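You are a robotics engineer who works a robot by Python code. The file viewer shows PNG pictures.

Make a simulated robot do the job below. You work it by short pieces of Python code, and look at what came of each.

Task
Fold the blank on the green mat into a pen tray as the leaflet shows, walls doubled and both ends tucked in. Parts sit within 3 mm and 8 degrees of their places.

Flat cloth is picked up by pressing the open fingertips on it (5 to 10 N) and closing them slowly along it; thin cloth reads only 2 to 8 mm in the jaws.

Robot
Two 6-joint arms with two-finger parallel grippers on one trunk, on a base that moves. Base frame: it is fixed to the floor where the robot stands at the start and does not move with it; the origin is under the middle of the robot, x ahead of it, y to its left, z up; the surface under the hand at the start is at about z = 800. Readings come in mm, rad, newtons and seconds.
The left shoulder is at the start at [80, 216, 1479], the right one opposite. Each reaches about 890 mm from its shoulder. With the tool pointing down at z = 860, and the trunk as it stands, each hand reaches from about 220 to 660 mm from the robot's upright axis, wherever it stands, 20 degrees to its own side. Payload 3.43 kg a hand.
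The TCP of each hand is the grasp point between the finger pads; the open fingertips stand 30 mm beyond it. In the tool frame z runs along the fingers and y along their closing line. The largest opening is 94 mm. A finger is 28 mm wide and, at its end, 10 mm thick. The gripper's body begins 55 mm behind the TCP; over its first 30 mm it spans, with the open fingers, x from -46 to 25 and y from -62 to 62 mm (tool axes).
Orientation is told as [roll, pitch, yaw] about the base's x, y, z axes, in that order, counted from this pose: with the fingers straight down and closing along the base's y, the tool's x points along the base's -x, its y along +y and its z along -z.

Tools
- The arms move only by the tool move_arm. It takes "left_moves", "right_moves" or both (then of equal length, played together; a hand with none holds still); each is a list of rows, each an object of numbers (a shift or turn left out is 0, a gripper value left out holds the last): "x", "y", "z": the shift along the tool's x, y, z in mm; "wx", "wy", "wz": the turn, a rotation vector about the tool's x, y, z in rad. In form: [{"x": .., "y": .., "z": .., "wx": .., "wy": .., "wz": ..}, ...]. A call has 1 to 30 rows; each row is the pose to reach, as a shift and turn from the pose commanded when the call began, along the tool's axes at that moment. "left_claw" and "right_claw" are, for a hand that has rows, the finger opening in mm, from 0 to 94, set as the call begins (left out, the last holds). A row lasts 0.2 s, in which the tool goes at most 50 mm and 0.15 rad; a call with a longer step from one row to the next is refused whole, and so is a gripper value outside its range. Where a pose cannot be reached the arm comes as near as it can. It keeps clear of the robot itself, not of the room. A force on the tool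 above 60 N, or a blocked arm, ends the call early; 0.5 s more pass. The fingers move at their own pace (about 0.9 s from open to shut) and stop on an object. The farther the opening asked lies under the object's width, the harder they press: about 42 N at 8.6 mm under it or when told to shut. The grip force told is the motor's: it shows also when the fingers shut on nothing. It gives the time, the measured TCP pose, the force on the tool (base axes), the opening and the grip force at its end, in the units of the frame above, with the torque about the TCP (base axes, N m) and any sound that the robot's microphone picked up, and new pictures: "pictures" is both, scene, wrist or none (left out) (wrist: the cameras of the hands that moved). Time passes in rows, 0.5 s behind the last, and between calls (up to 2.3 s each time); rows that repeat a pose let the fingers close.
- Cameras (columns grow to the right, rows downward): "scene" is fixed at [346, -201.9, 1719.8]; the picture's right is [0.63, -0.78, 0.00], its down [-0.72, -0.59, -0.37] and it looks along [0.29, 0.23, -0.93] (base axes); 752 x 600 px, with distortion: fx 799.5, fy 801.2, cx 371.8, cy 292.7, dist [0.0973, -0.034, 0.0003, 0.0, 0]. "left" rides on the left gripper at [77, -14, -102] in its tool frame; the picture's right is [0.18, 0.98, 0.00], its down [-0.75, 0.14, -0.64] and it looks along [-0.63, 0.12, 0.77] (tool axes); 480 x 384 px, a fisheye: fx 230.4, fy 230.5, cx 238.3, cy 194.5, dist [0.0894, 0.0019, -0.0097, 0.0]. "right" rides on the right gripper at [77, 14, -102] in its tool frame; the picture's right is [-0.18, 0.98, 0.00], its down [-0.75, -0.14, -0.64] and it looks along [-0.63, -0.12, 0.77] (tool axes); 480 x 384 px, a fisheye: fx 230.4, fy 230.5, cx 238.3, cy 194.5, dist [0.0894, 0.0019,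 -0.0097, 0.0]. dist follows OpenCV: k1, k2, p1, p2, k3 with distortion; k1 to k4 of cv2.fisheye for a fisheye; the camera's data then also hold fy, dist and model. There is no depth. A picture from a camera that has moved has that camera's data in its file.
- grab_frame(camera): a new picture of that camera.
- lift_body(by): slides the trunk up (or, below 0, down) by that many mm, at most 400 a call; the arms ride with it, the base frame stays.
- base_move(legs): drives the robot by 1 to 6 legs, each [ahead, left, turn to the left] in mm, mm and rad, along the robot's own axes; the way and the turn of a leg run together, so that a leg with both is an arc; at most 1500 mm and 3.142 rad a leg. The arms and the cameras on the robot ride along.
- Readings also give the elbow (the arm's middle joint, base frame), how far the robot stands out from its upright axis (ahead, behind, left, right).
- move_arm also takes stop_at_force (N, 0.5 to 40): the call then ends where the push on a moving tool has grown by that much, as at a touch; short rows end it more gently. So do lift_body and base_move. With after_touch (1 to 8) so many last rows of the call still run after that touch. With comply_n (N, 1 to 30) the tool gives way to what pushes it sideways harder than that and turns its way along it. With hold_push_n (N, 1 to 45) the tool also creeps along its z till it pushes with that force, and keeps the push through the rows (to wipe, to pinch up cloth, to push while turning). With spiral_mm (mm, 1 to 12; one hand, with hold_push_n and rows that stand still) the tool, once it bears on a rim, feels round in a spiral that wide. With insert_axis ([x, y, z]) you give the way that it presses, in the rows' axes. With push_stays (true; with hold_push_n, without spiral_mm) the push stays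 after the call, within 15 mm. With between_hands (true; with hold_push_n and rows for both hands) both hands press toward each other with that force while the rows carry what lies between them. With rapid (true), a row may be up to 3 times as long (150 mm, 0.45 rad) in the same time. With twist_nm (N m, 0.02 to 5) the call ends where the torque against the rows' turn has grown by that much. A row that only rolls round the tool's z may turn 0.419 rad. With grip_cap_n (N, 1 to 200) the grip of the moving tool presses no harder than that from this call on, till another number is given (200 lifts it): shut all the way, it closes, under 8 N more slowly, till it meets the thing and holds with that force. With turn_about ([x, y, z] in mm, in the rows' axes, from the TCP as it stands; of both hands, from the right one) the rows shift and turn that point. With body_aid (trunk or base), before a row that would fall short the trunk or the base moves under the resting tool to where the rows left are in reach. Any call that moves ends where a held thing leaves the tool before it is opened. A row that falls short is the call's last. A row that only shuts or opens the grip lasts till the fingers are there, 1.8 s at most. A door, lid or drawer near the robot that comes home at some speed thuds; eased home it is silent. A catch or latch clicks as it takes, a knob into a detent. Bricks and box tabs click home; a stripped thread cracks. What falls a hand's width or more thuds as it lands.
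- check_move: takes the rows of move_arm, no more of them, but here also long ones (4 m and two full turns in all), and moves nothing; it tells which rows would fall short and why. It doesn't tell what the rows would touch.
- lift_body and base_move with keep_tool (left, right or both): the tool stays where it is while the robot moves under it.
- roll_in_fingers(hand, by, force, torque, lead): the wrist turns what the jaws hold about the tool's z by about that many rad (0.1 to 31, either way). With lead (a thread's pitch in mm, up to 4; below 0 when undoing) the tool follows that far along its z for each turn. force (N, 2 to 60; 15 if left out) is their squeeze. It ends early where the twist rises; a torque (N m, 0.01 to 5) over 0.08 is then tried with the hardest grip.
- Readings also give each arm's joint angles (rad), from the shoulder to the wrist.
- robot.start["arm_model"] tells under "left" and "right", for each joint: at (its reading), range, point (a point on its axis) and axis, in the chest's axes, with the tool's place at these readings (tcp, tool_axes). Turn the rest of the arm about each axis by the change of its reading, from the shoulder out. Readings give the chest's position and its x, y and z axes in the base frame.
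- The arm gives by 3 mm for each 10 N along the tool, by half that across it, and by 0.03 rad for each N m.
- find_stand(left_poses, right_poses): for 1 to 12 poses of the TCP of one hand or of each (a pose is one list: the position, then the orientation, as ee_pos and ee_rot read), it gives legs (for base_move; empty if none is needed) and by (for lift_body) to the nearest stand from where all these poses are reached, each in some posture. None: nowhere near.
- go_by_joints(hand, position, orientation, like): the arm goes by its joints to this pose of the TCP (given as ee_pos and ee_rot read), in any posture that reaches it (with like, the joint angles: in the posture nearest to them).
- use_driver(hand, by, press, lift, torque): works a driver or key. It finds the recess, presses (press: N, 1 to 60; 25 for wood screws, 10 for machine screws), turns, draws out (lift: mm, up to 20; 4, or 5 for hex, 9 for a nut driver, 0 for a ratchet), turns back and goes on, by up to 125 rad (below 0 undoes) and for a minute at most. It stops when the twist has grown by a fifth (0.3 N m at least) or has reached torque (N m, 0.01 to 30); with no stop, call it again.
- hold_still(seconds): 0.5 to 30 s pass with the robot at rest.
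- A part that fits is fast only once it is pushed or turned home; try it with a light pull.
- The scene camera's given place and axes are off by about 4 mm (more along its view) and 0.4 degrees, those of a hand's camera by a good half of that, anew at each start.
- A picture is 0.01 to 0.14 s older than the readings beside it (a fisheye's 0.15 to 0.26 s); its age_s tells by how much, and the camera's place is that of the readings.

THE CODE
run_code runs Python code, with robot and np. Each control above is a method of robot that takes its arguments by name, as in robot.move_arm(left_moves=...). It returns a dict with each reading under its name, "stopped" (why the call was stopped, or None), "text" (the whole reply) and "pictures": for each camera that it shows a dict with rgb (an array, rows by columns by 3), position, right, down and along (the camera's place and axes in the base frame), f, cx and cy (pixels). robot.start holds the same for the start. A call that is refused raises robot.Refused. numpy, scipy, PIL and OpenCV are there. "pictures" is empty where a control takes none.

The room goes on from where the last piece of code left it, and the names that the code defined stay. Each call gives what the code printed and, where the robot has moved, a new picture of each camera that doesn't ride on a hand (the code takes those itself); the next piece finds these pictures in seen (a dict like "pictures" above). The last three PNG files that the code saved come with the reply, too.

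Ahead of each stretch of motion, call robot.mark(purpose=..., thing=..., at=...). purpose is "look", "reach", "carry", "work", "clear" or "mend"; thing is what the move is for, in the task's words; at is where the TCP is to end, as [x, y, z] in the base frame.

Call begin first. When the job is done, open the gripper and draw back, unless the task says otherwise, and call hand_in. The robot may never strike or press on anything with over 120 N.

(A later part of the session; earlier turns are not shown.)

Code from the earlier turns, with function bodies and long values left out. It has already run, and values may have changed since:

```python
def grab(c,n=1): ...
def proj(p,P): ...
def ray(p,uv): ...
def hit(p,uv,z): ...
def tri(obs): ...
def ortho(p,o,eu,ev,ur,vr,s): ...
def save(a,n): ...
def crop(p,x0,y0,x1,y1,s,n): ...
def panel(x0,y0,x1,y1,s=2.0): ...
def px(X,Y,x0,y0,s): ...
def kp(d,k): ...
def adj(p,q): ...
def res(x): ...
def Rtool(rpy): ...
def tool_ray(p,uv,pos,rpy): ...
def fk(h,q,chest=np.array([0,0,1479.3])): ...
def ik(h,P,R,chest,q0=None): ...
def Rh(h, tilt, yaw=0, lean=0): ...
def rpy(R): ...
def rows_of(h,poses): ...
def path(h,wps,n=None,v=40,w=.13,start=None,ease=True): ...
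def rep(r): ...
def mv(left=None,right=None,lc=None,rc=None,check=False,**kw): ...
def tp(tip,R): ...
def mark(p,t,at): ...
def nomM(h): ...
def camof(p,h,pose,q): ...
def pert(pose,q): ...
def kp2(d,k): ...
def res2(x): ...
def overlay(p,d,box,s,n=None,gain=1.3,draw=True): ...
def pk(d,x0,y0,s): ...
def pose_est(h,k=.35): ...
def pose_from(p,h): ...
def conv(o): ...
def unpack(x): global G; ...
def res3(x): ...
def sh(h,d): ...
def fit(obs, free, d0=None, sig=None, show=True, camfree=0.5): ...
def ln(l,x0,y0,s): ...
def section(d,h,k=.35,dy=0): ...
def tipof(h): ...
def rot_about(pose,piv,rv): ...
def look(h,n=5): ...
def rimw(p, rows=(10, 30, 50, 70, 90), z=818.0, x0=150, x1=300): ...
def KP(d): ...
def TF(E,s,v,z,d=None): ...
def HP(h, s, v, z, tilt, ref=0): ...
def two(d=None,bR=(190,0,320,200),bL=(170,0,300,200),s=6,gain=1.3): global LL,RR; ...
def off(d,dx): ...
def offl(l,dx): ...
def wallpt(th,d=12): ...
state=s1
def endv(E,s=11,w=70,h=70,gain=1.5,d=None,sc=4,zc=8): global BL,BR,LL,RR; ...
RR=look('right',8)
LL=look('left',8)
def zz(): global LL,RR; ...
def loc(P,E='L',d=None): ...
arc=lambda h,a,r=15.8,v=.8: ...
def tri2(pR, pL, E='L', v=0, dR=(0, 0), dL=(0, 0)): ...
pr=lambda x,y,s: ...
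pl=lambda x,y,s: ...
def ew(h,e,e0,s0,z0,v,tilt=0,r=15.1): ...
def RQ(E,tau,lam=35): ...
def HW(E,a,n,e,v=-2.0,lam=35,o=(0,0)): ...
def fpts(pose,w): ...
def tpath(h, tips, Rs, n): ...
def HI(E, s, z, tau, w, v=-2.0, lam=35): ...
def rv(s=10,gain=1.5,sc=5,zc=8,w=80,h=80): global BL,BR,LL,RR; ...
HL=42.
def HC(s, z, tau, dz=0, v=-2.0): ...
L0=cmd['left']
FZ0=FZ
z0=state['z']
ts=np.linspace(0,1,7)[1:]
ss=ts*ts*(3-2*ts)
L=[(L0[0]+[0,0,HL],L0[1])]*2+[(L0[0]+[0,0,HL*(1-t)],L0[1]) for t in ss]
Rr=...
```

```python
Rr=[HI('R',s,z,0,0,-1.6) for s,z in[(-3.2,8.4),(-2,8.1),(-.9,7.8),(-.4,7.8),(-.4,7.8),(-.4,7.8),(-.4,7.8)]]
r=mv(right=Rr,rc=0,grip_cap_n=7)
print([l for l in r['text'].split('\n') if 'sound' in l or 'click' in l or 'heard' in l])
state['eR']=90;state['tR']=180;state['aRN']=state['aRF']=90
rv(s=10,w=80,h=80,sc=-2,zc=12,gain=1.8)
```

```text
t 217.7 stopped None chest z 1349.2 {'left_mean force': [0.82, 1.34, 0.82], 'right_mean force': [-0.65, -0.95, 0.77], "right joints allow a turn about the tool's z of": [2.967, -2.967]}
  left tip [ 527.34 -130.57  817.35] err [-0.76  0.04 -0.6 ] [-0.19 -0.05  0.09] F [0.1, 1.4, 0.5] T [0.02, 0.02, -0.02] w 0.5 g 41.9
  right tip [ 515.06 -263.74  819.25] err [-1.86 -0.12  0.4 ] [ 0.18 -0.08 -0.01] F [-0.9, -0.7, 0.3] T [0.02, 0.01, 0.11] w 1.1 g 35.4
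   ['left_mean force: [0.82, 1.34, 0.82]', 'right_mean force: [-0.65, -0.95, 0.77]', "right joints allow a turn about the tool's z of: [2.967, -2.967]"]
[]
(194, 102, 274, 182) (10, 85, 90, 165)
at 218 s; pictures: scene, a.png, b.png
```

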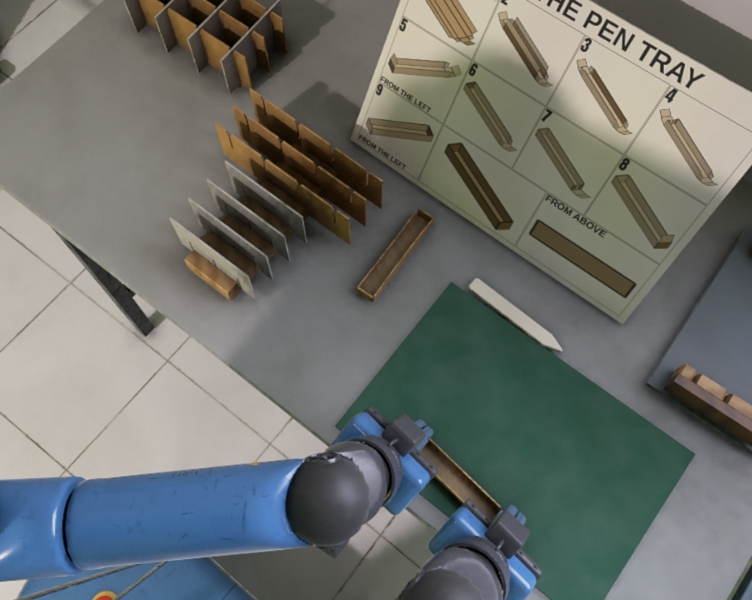

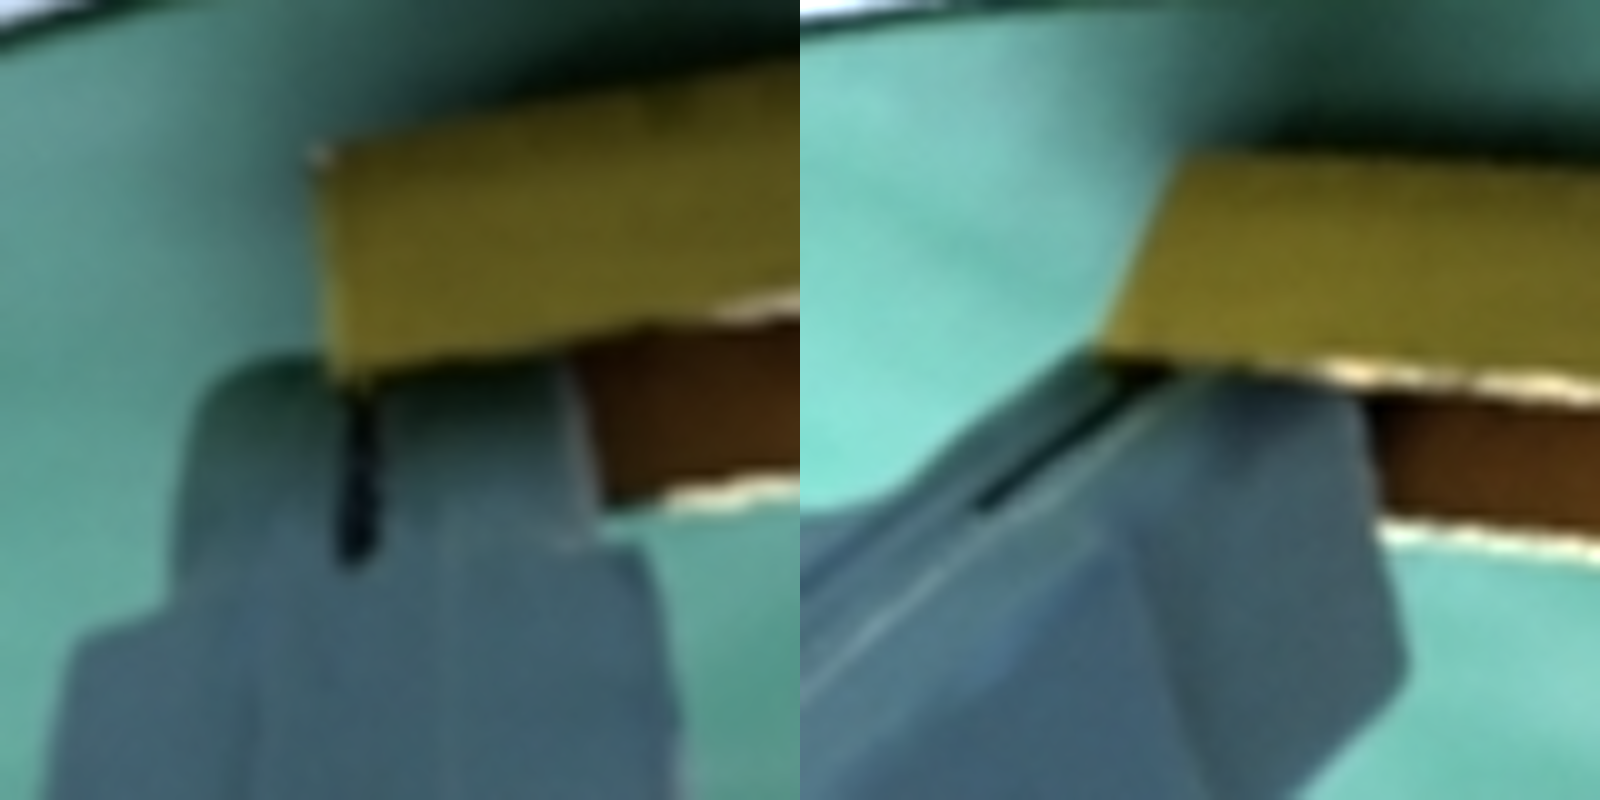

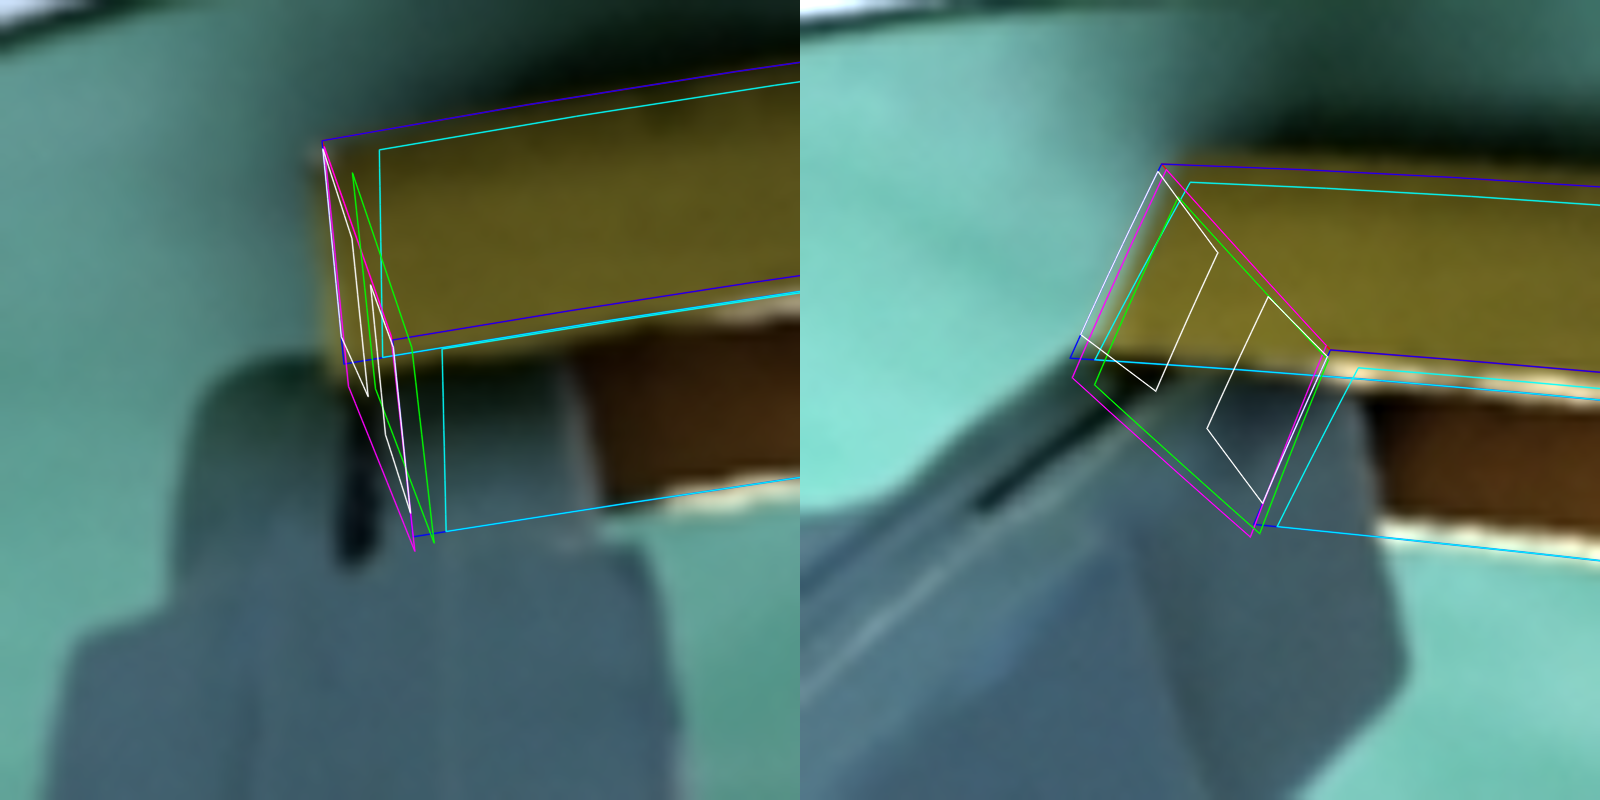

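```python
def upq(h,E,dz,lam,ds=0,dv=0):
    R=RQ(E,0,lam);return tp(tipof(h)+TF(E,ds,dv,dz)-TF(E,0,0,0),R)
mark('clear','pen tray',upq('right','R',38,10)[0])
seq=[(0,35,0)]*4+[(4,35,0),(12,35,0),(21,29,0),(29,22,1),(35,15,2),(38,10,3),(38,10,3),(38,10,3)]
L=[upq('left','L',z,l,0,v) for z,l,v in seq];Rr=[upq('right','R',z,l,0,v) for z,l,v in seq]
r=mv(L,Rr,lc=24,rc=24,grip_cap_n=200)
print([l for l in r['text'].split('\n') if 'sound' in l or 'click' in l or 'heard' in l])
def full(gain=1.6,s=7):
    global RR,LL,BR,BL
    RR=look('right',8);LL=look('left',8)
    def bx(p):
        c=proj(p,[TF(E,0,0,8) for E in'LR']).mean(0);x0=int(np.clip(c[0]-115,0,250));y0=int(np.clip(c[1]-40,0,304));return (x0,y0,x0+230,y0+80)
    BR=bx(RR);BL=bx(LL);print(BR,BL)
    for n,dr in(('a.png',False),('b.png',True)):
        save(np.vstack([overlay(RR,state,BR,s,None,gain,dr),overlay(LL,state,BL,s,None,gain,dr)]),n)
full()
```

```text
t 221.2 stopped None chest z 1349.2 {'left_mean force': [-0.1, 0.01, -0.08], 'right_mean force': [-0.31, 0.03, -0.29], "left joints allow a turn about the tool's z of": [3.491, -2.269], "right joints allow a turn about the tool's z of": [2.967, -2.967]}
  left tip [ 528.9  -130.43  857.38] err [-2.28  0.64  1.43] [-0.42 -0.22  0.01] F [0.1, 0.4, -0.4] T [0.02, 0.03, 0.0] w 24.0 g 0.0
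  right tip [ 518.75 -265.08  857.25] err [-1.08 -1.23  0.43] [ 0.29  0.06 -0.15] F [-0.4, 0.6, -0.2] T [-0.01, -0.02, -0.05] w 23.8 g 0.1
   ['left_mean force: [-0.1, 0.01, -0.08]', 'right_mean force: [-0.31, 0.03, -0.29]', "left joints allow a turn about the tool's z of: [3.491, -2.269]", "right joints allow a turn about the tool's z of: [2.967, -2.967]"]
[]
(198, 54, 428, 134) (45, 60, 275, 140)
at 221 s; pictures: scene, a.png, b.png
```

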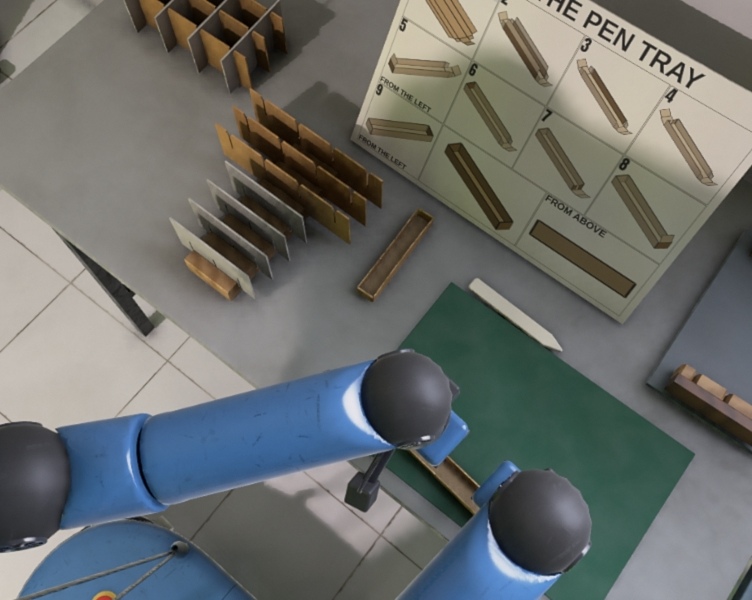

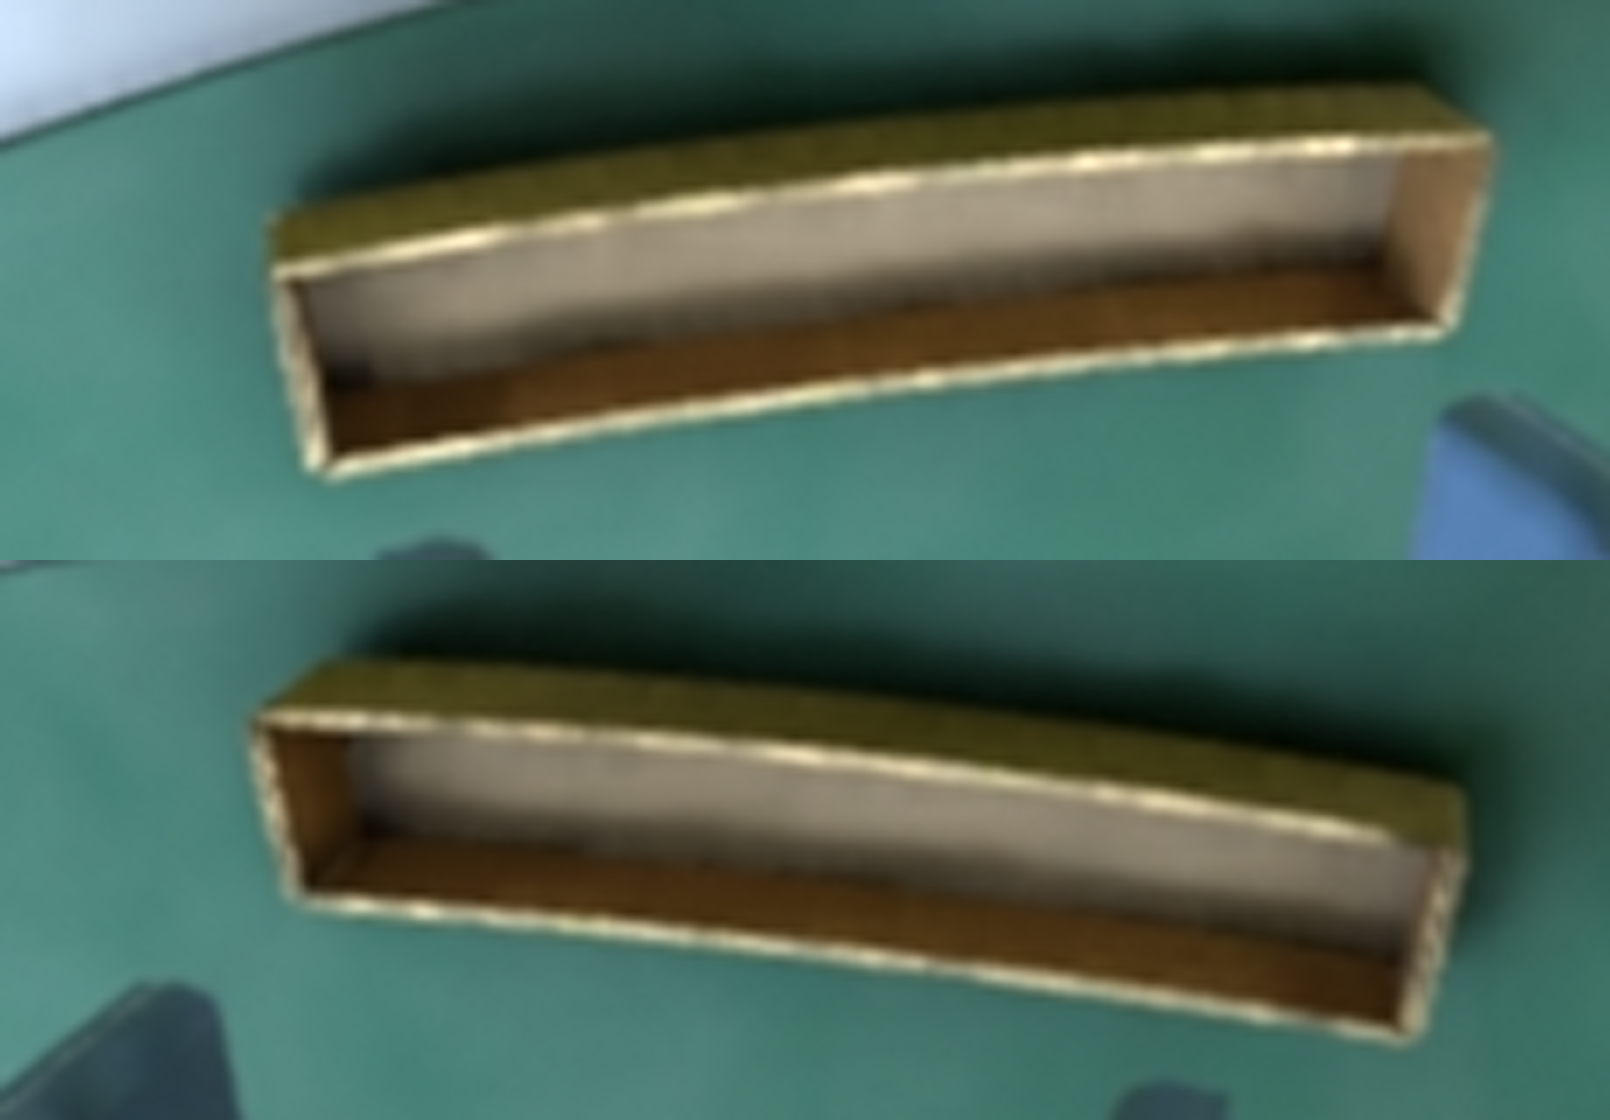

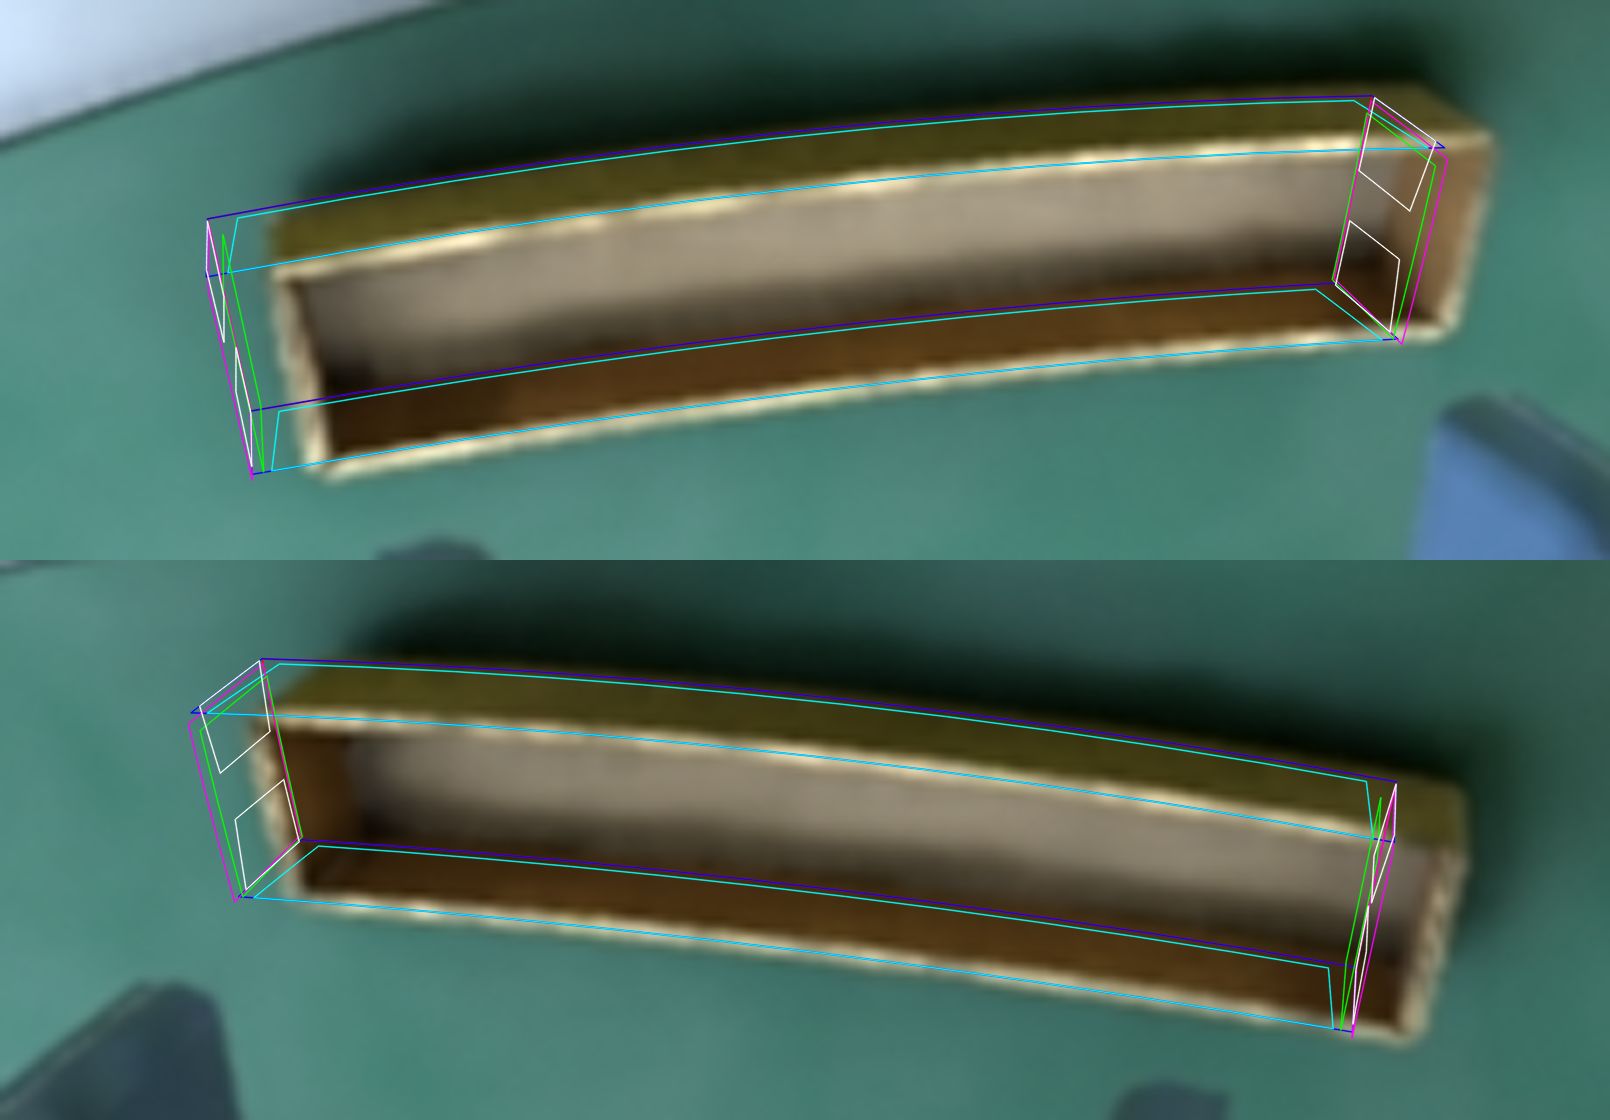

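```python
u=TF('L',1,0,0)-TF('L',0,0,0);state['x']+=7.5*u[0];state['y']+=7.5*u[1]
oR=(RR,pk({'fRN':(270,218),'wRN':(274,272),'wRF':(315,470),'fLN':(1420,86),'wLN':(1490,135),'wLF':(1450,333)},198,54,7),
    ln([('fLN','fRN',(500,172),(850,122),(1250,88)),('mLN','mRN',(470,240),(870,183),(1330,146)),('mLF','mRF',(450,448),(920,379),(1260,343))],198,54,7))
dy=lambda d:{k:(v[0],v[1]-560) for k,v in d.items()};dyl=lambda l:[(a,b,*[(q[0],q[1]-560) for q in qs]) for a,b,*qs in l]
oL=(LL,pk(dy({'fRN':(322,660),'wRN':(255,716),'wRF':(298,903),'fLN':(1462,790),'wLN':(1460,850),'wLF':(1416,1040)}),45,60,7),
    ln(dyl([('fLN','fRN',(500,664),(900,700),(1300,760)),('mLN','mRN',(400,723),(880,762),(1330,827)),('mLF','mRF',(400,909),(880,959),(1270,1015))]),45,60,7))
d=fit([oR,oL],['x','y','z','yaw','wN','wF'],sig={'z':.3},camfree=.7);state.update(d)
def pair(p,E,s=16,w=44,h=50):
    c=proj(p,[TF(E,-5,0,8)])[0];b=(int(c[0]-w/2),int(c[1]-h/2),int(c[0]-w/2)+w,int(c[1]-h/2)+h);print(b)
    return np.hstack([overlay(p,state,b,s,None,1.9,False),overlay(p,state,b,s,None,1.9,True)])
save(pair(RR,'R'),'a.png');save(pair(LL,'L'),'b.png')
save(np.vstack([pair(RR,'L',12),pair(LL,'R',12)]),'c.png')
```

```text
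x=514.4(0.5) y=-189.5(0.5) z=802.5(0.3) yaw=-95.1(0.1) wN=89.1(0.7) wF=90.3(0.7) rms 0.82 [ 0.18  0.26  0.07 -0.18 -0.26  0.98]
(224, 76, 268, 126)
(221, 84, 265, 134)
(376, 59, 420, 109)
(70, 67, 114, 117)
at 221 s; pictures: a.png, b.png, c.png
```

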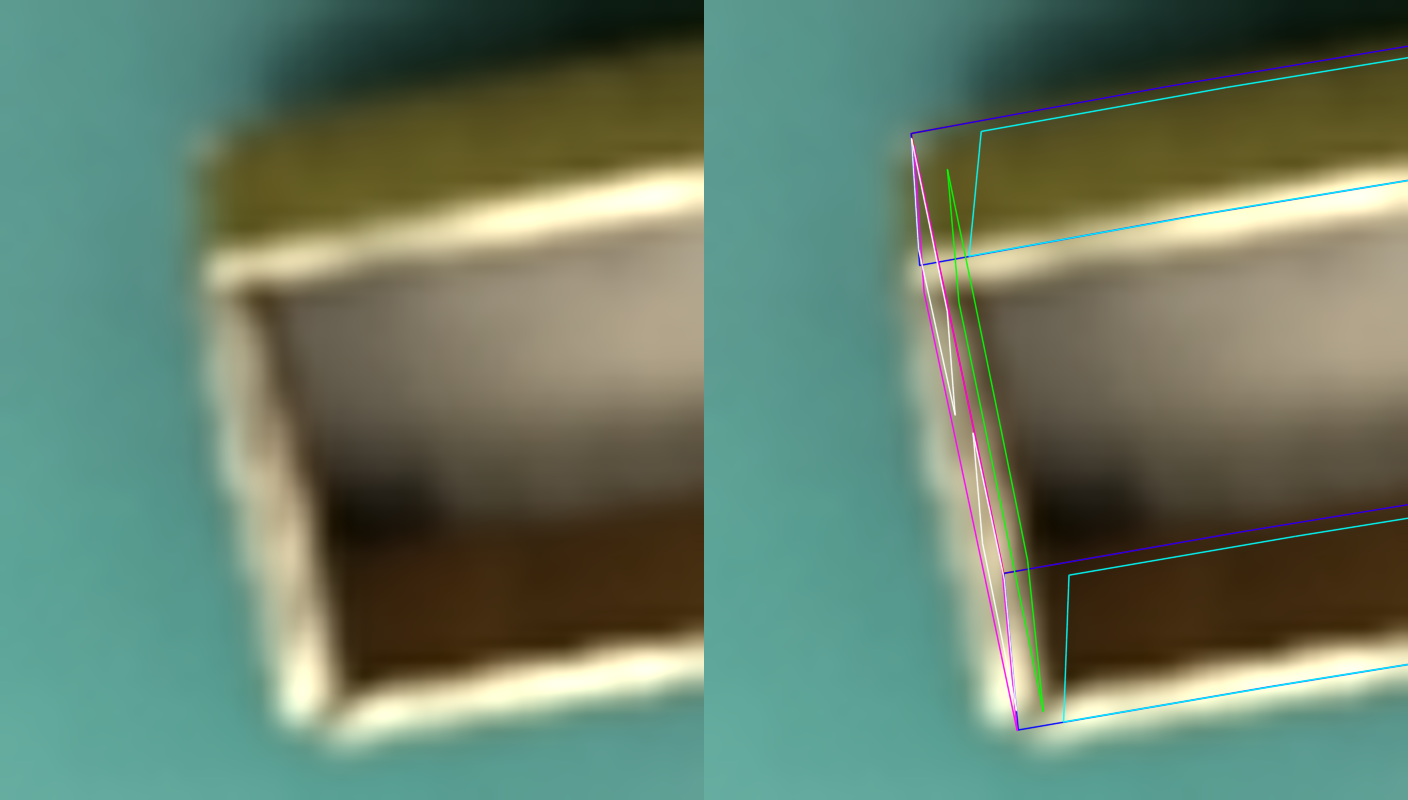

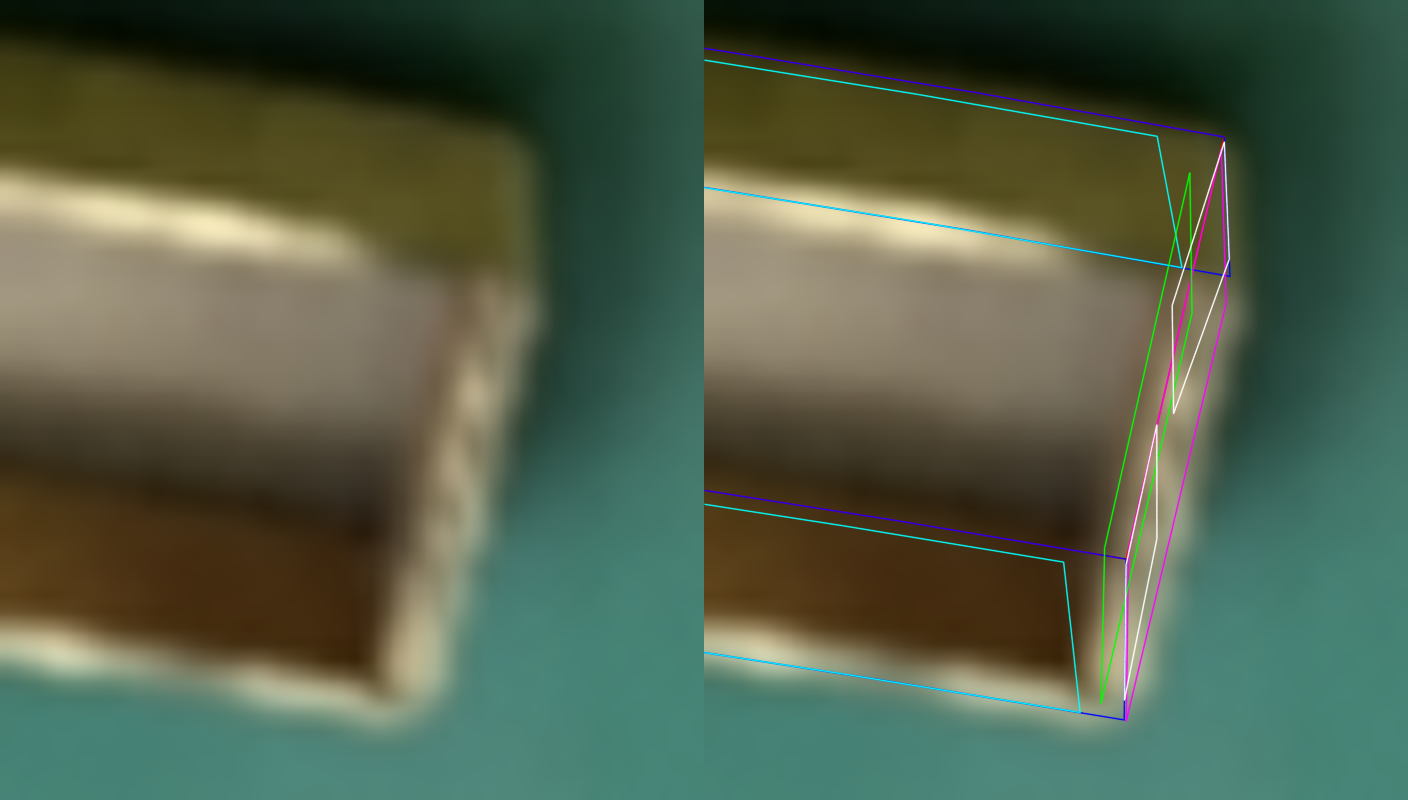

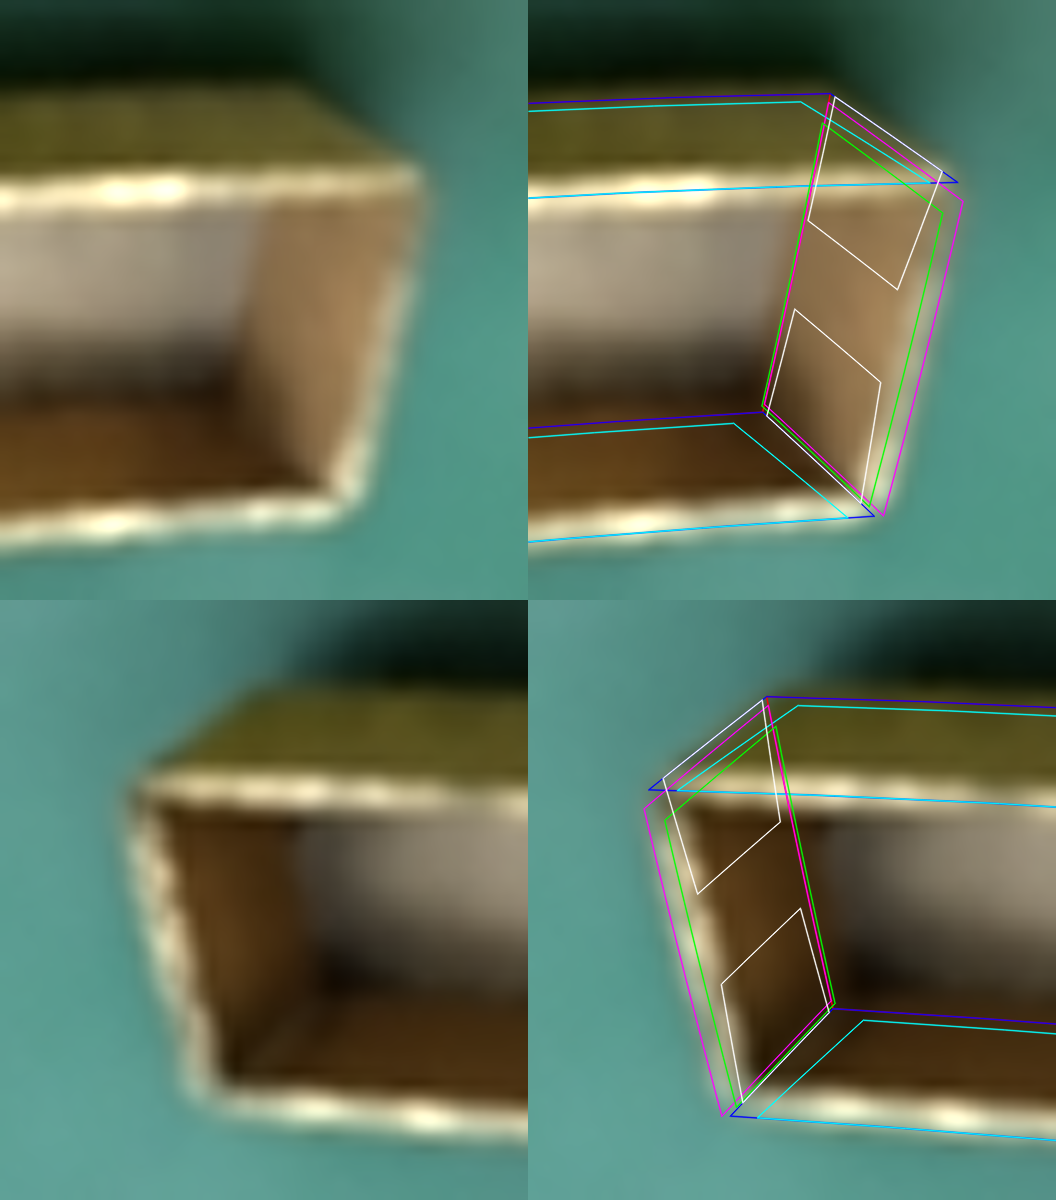

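```python
gl=sh('left',[-50,90,70]);gr=sh('right',[-50,-70,70])
mark('clear','pen tray',gr[0])
L=path('left',[gl],n=6);Rr=path('right',[gr],n=6)
mv(L,Rr,check=True)
r=mv(L,Rr,lc=60,rc=60)
SS=look('scene',8)
c=proj(SS,[TF('L',-67,0,8)])[0].astype(int);b=(c[0]-70,c[1]-65,c[0]+70,c[1]+65)
save(np.hstack([overlay(SS,state,b,6,None,1.5,False),overlay(SS,state,(325,190,465,320),6,None,1.5,False)]),'a.png')
save(np.hstack([robot.start['pictures']['scene']['rgb'],SS['rgb']]).astype(np.uint8),'b.png')
```

```text
right hand would fall short: row 6 (row 6: joint 5 at its end (1 is at the shoulder); short by 12.0 mm and 0.0 rad; the last pose is in reach with the trunk moved by 50.0 mm; with body_aid the robot looks for a place from which the rows are in reach)
t 223.0 stopped None chest z 1349.2 {'right hand out of reach, approached as far as the arm can': 'row 6 (row 6: joint 5 at its end (1 is at the shoulder); short by 13.0 mm and 0.0 rad)', "left joints allow a turn about the tool's z of": [3.491, -2.443], "right joints allow a turn about the tool's z of": [3.142, -2.793]}
  left tip [481.1  -40.93 925.48] err [-0.08  0.14 -0.47] [-0.42 -0.22  0.01] F [-0.5, -0.4, 0.2] T [0.02, -0.04, -0.03] w 60.0 g 0.0
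  right tip [ 475.62 -327.76  917.88] err [ 5.62  6.17 -8.97] [ 0.14 -0.27 -0.17] F [0.9, 0.5, 0.7] T [-0.01, 0.05, 0.01] w 60.0 g 0.1
   ['right hand out of reach, approached as far as the arm can: row 6 (row 6: joint 5 at its end (1 is at the shoulder); short by 13.0 mm and 0.0 rad)', "left joints allow a turn about the tool's z of: [3.491, -2.443]", "right joints allow a turn about the tool's z of: [3.142, -2.793]"]
at 223 s; pictures: scene, a.png, b.png
```

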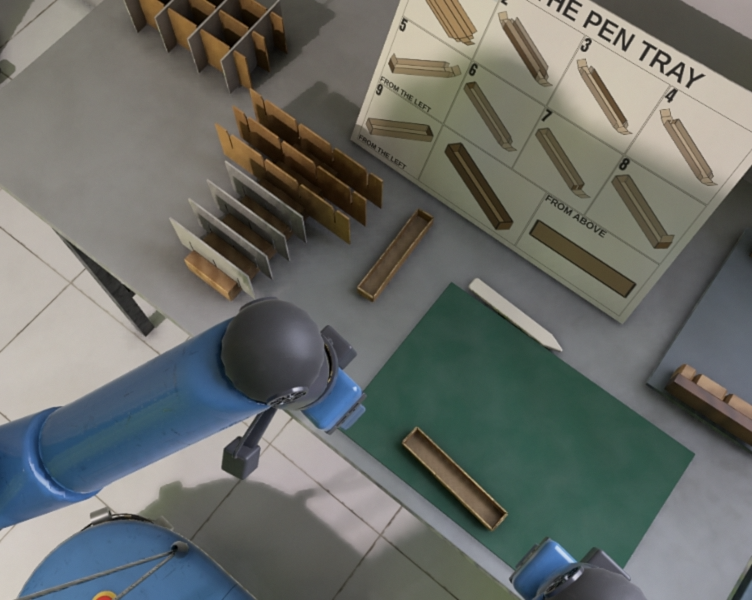

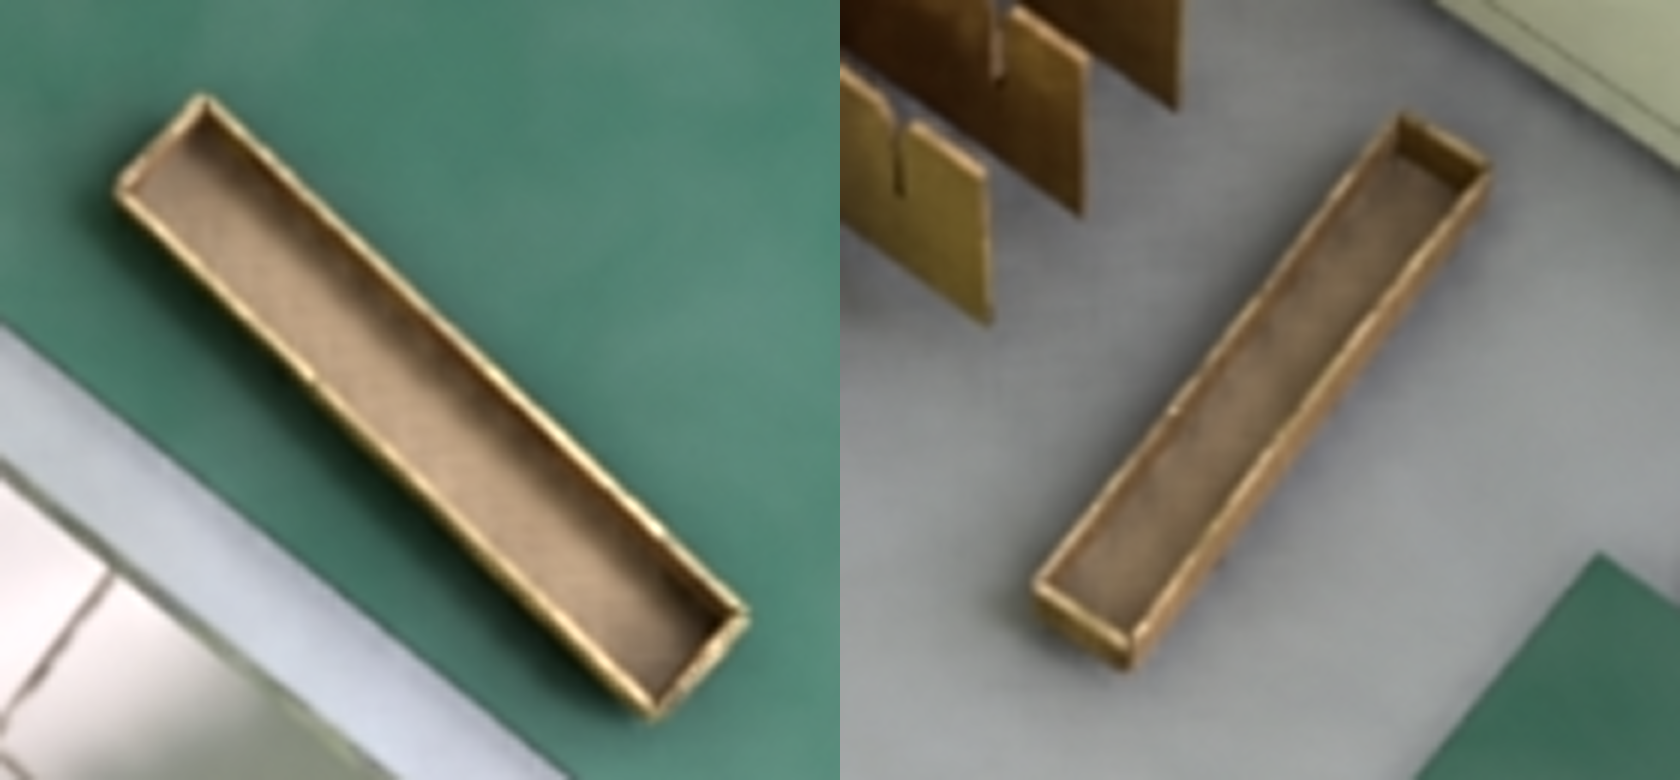

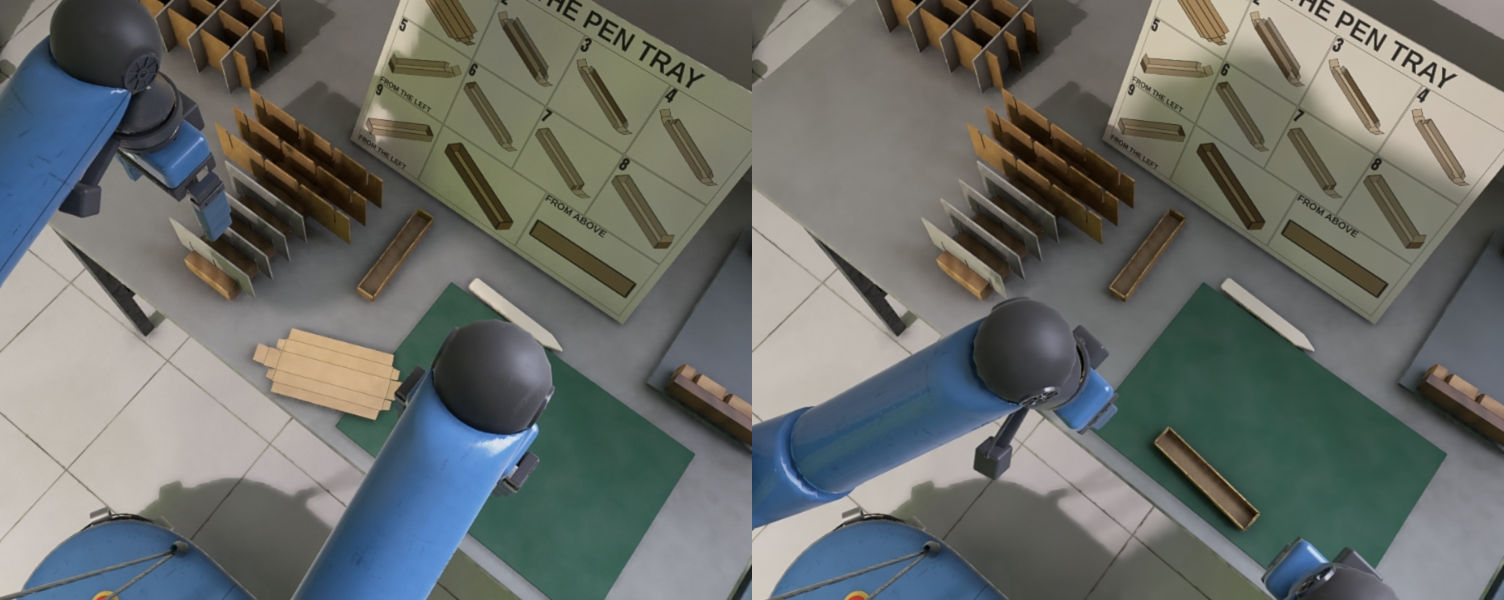

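Request:
hand_in()

```text
Handed in.
```

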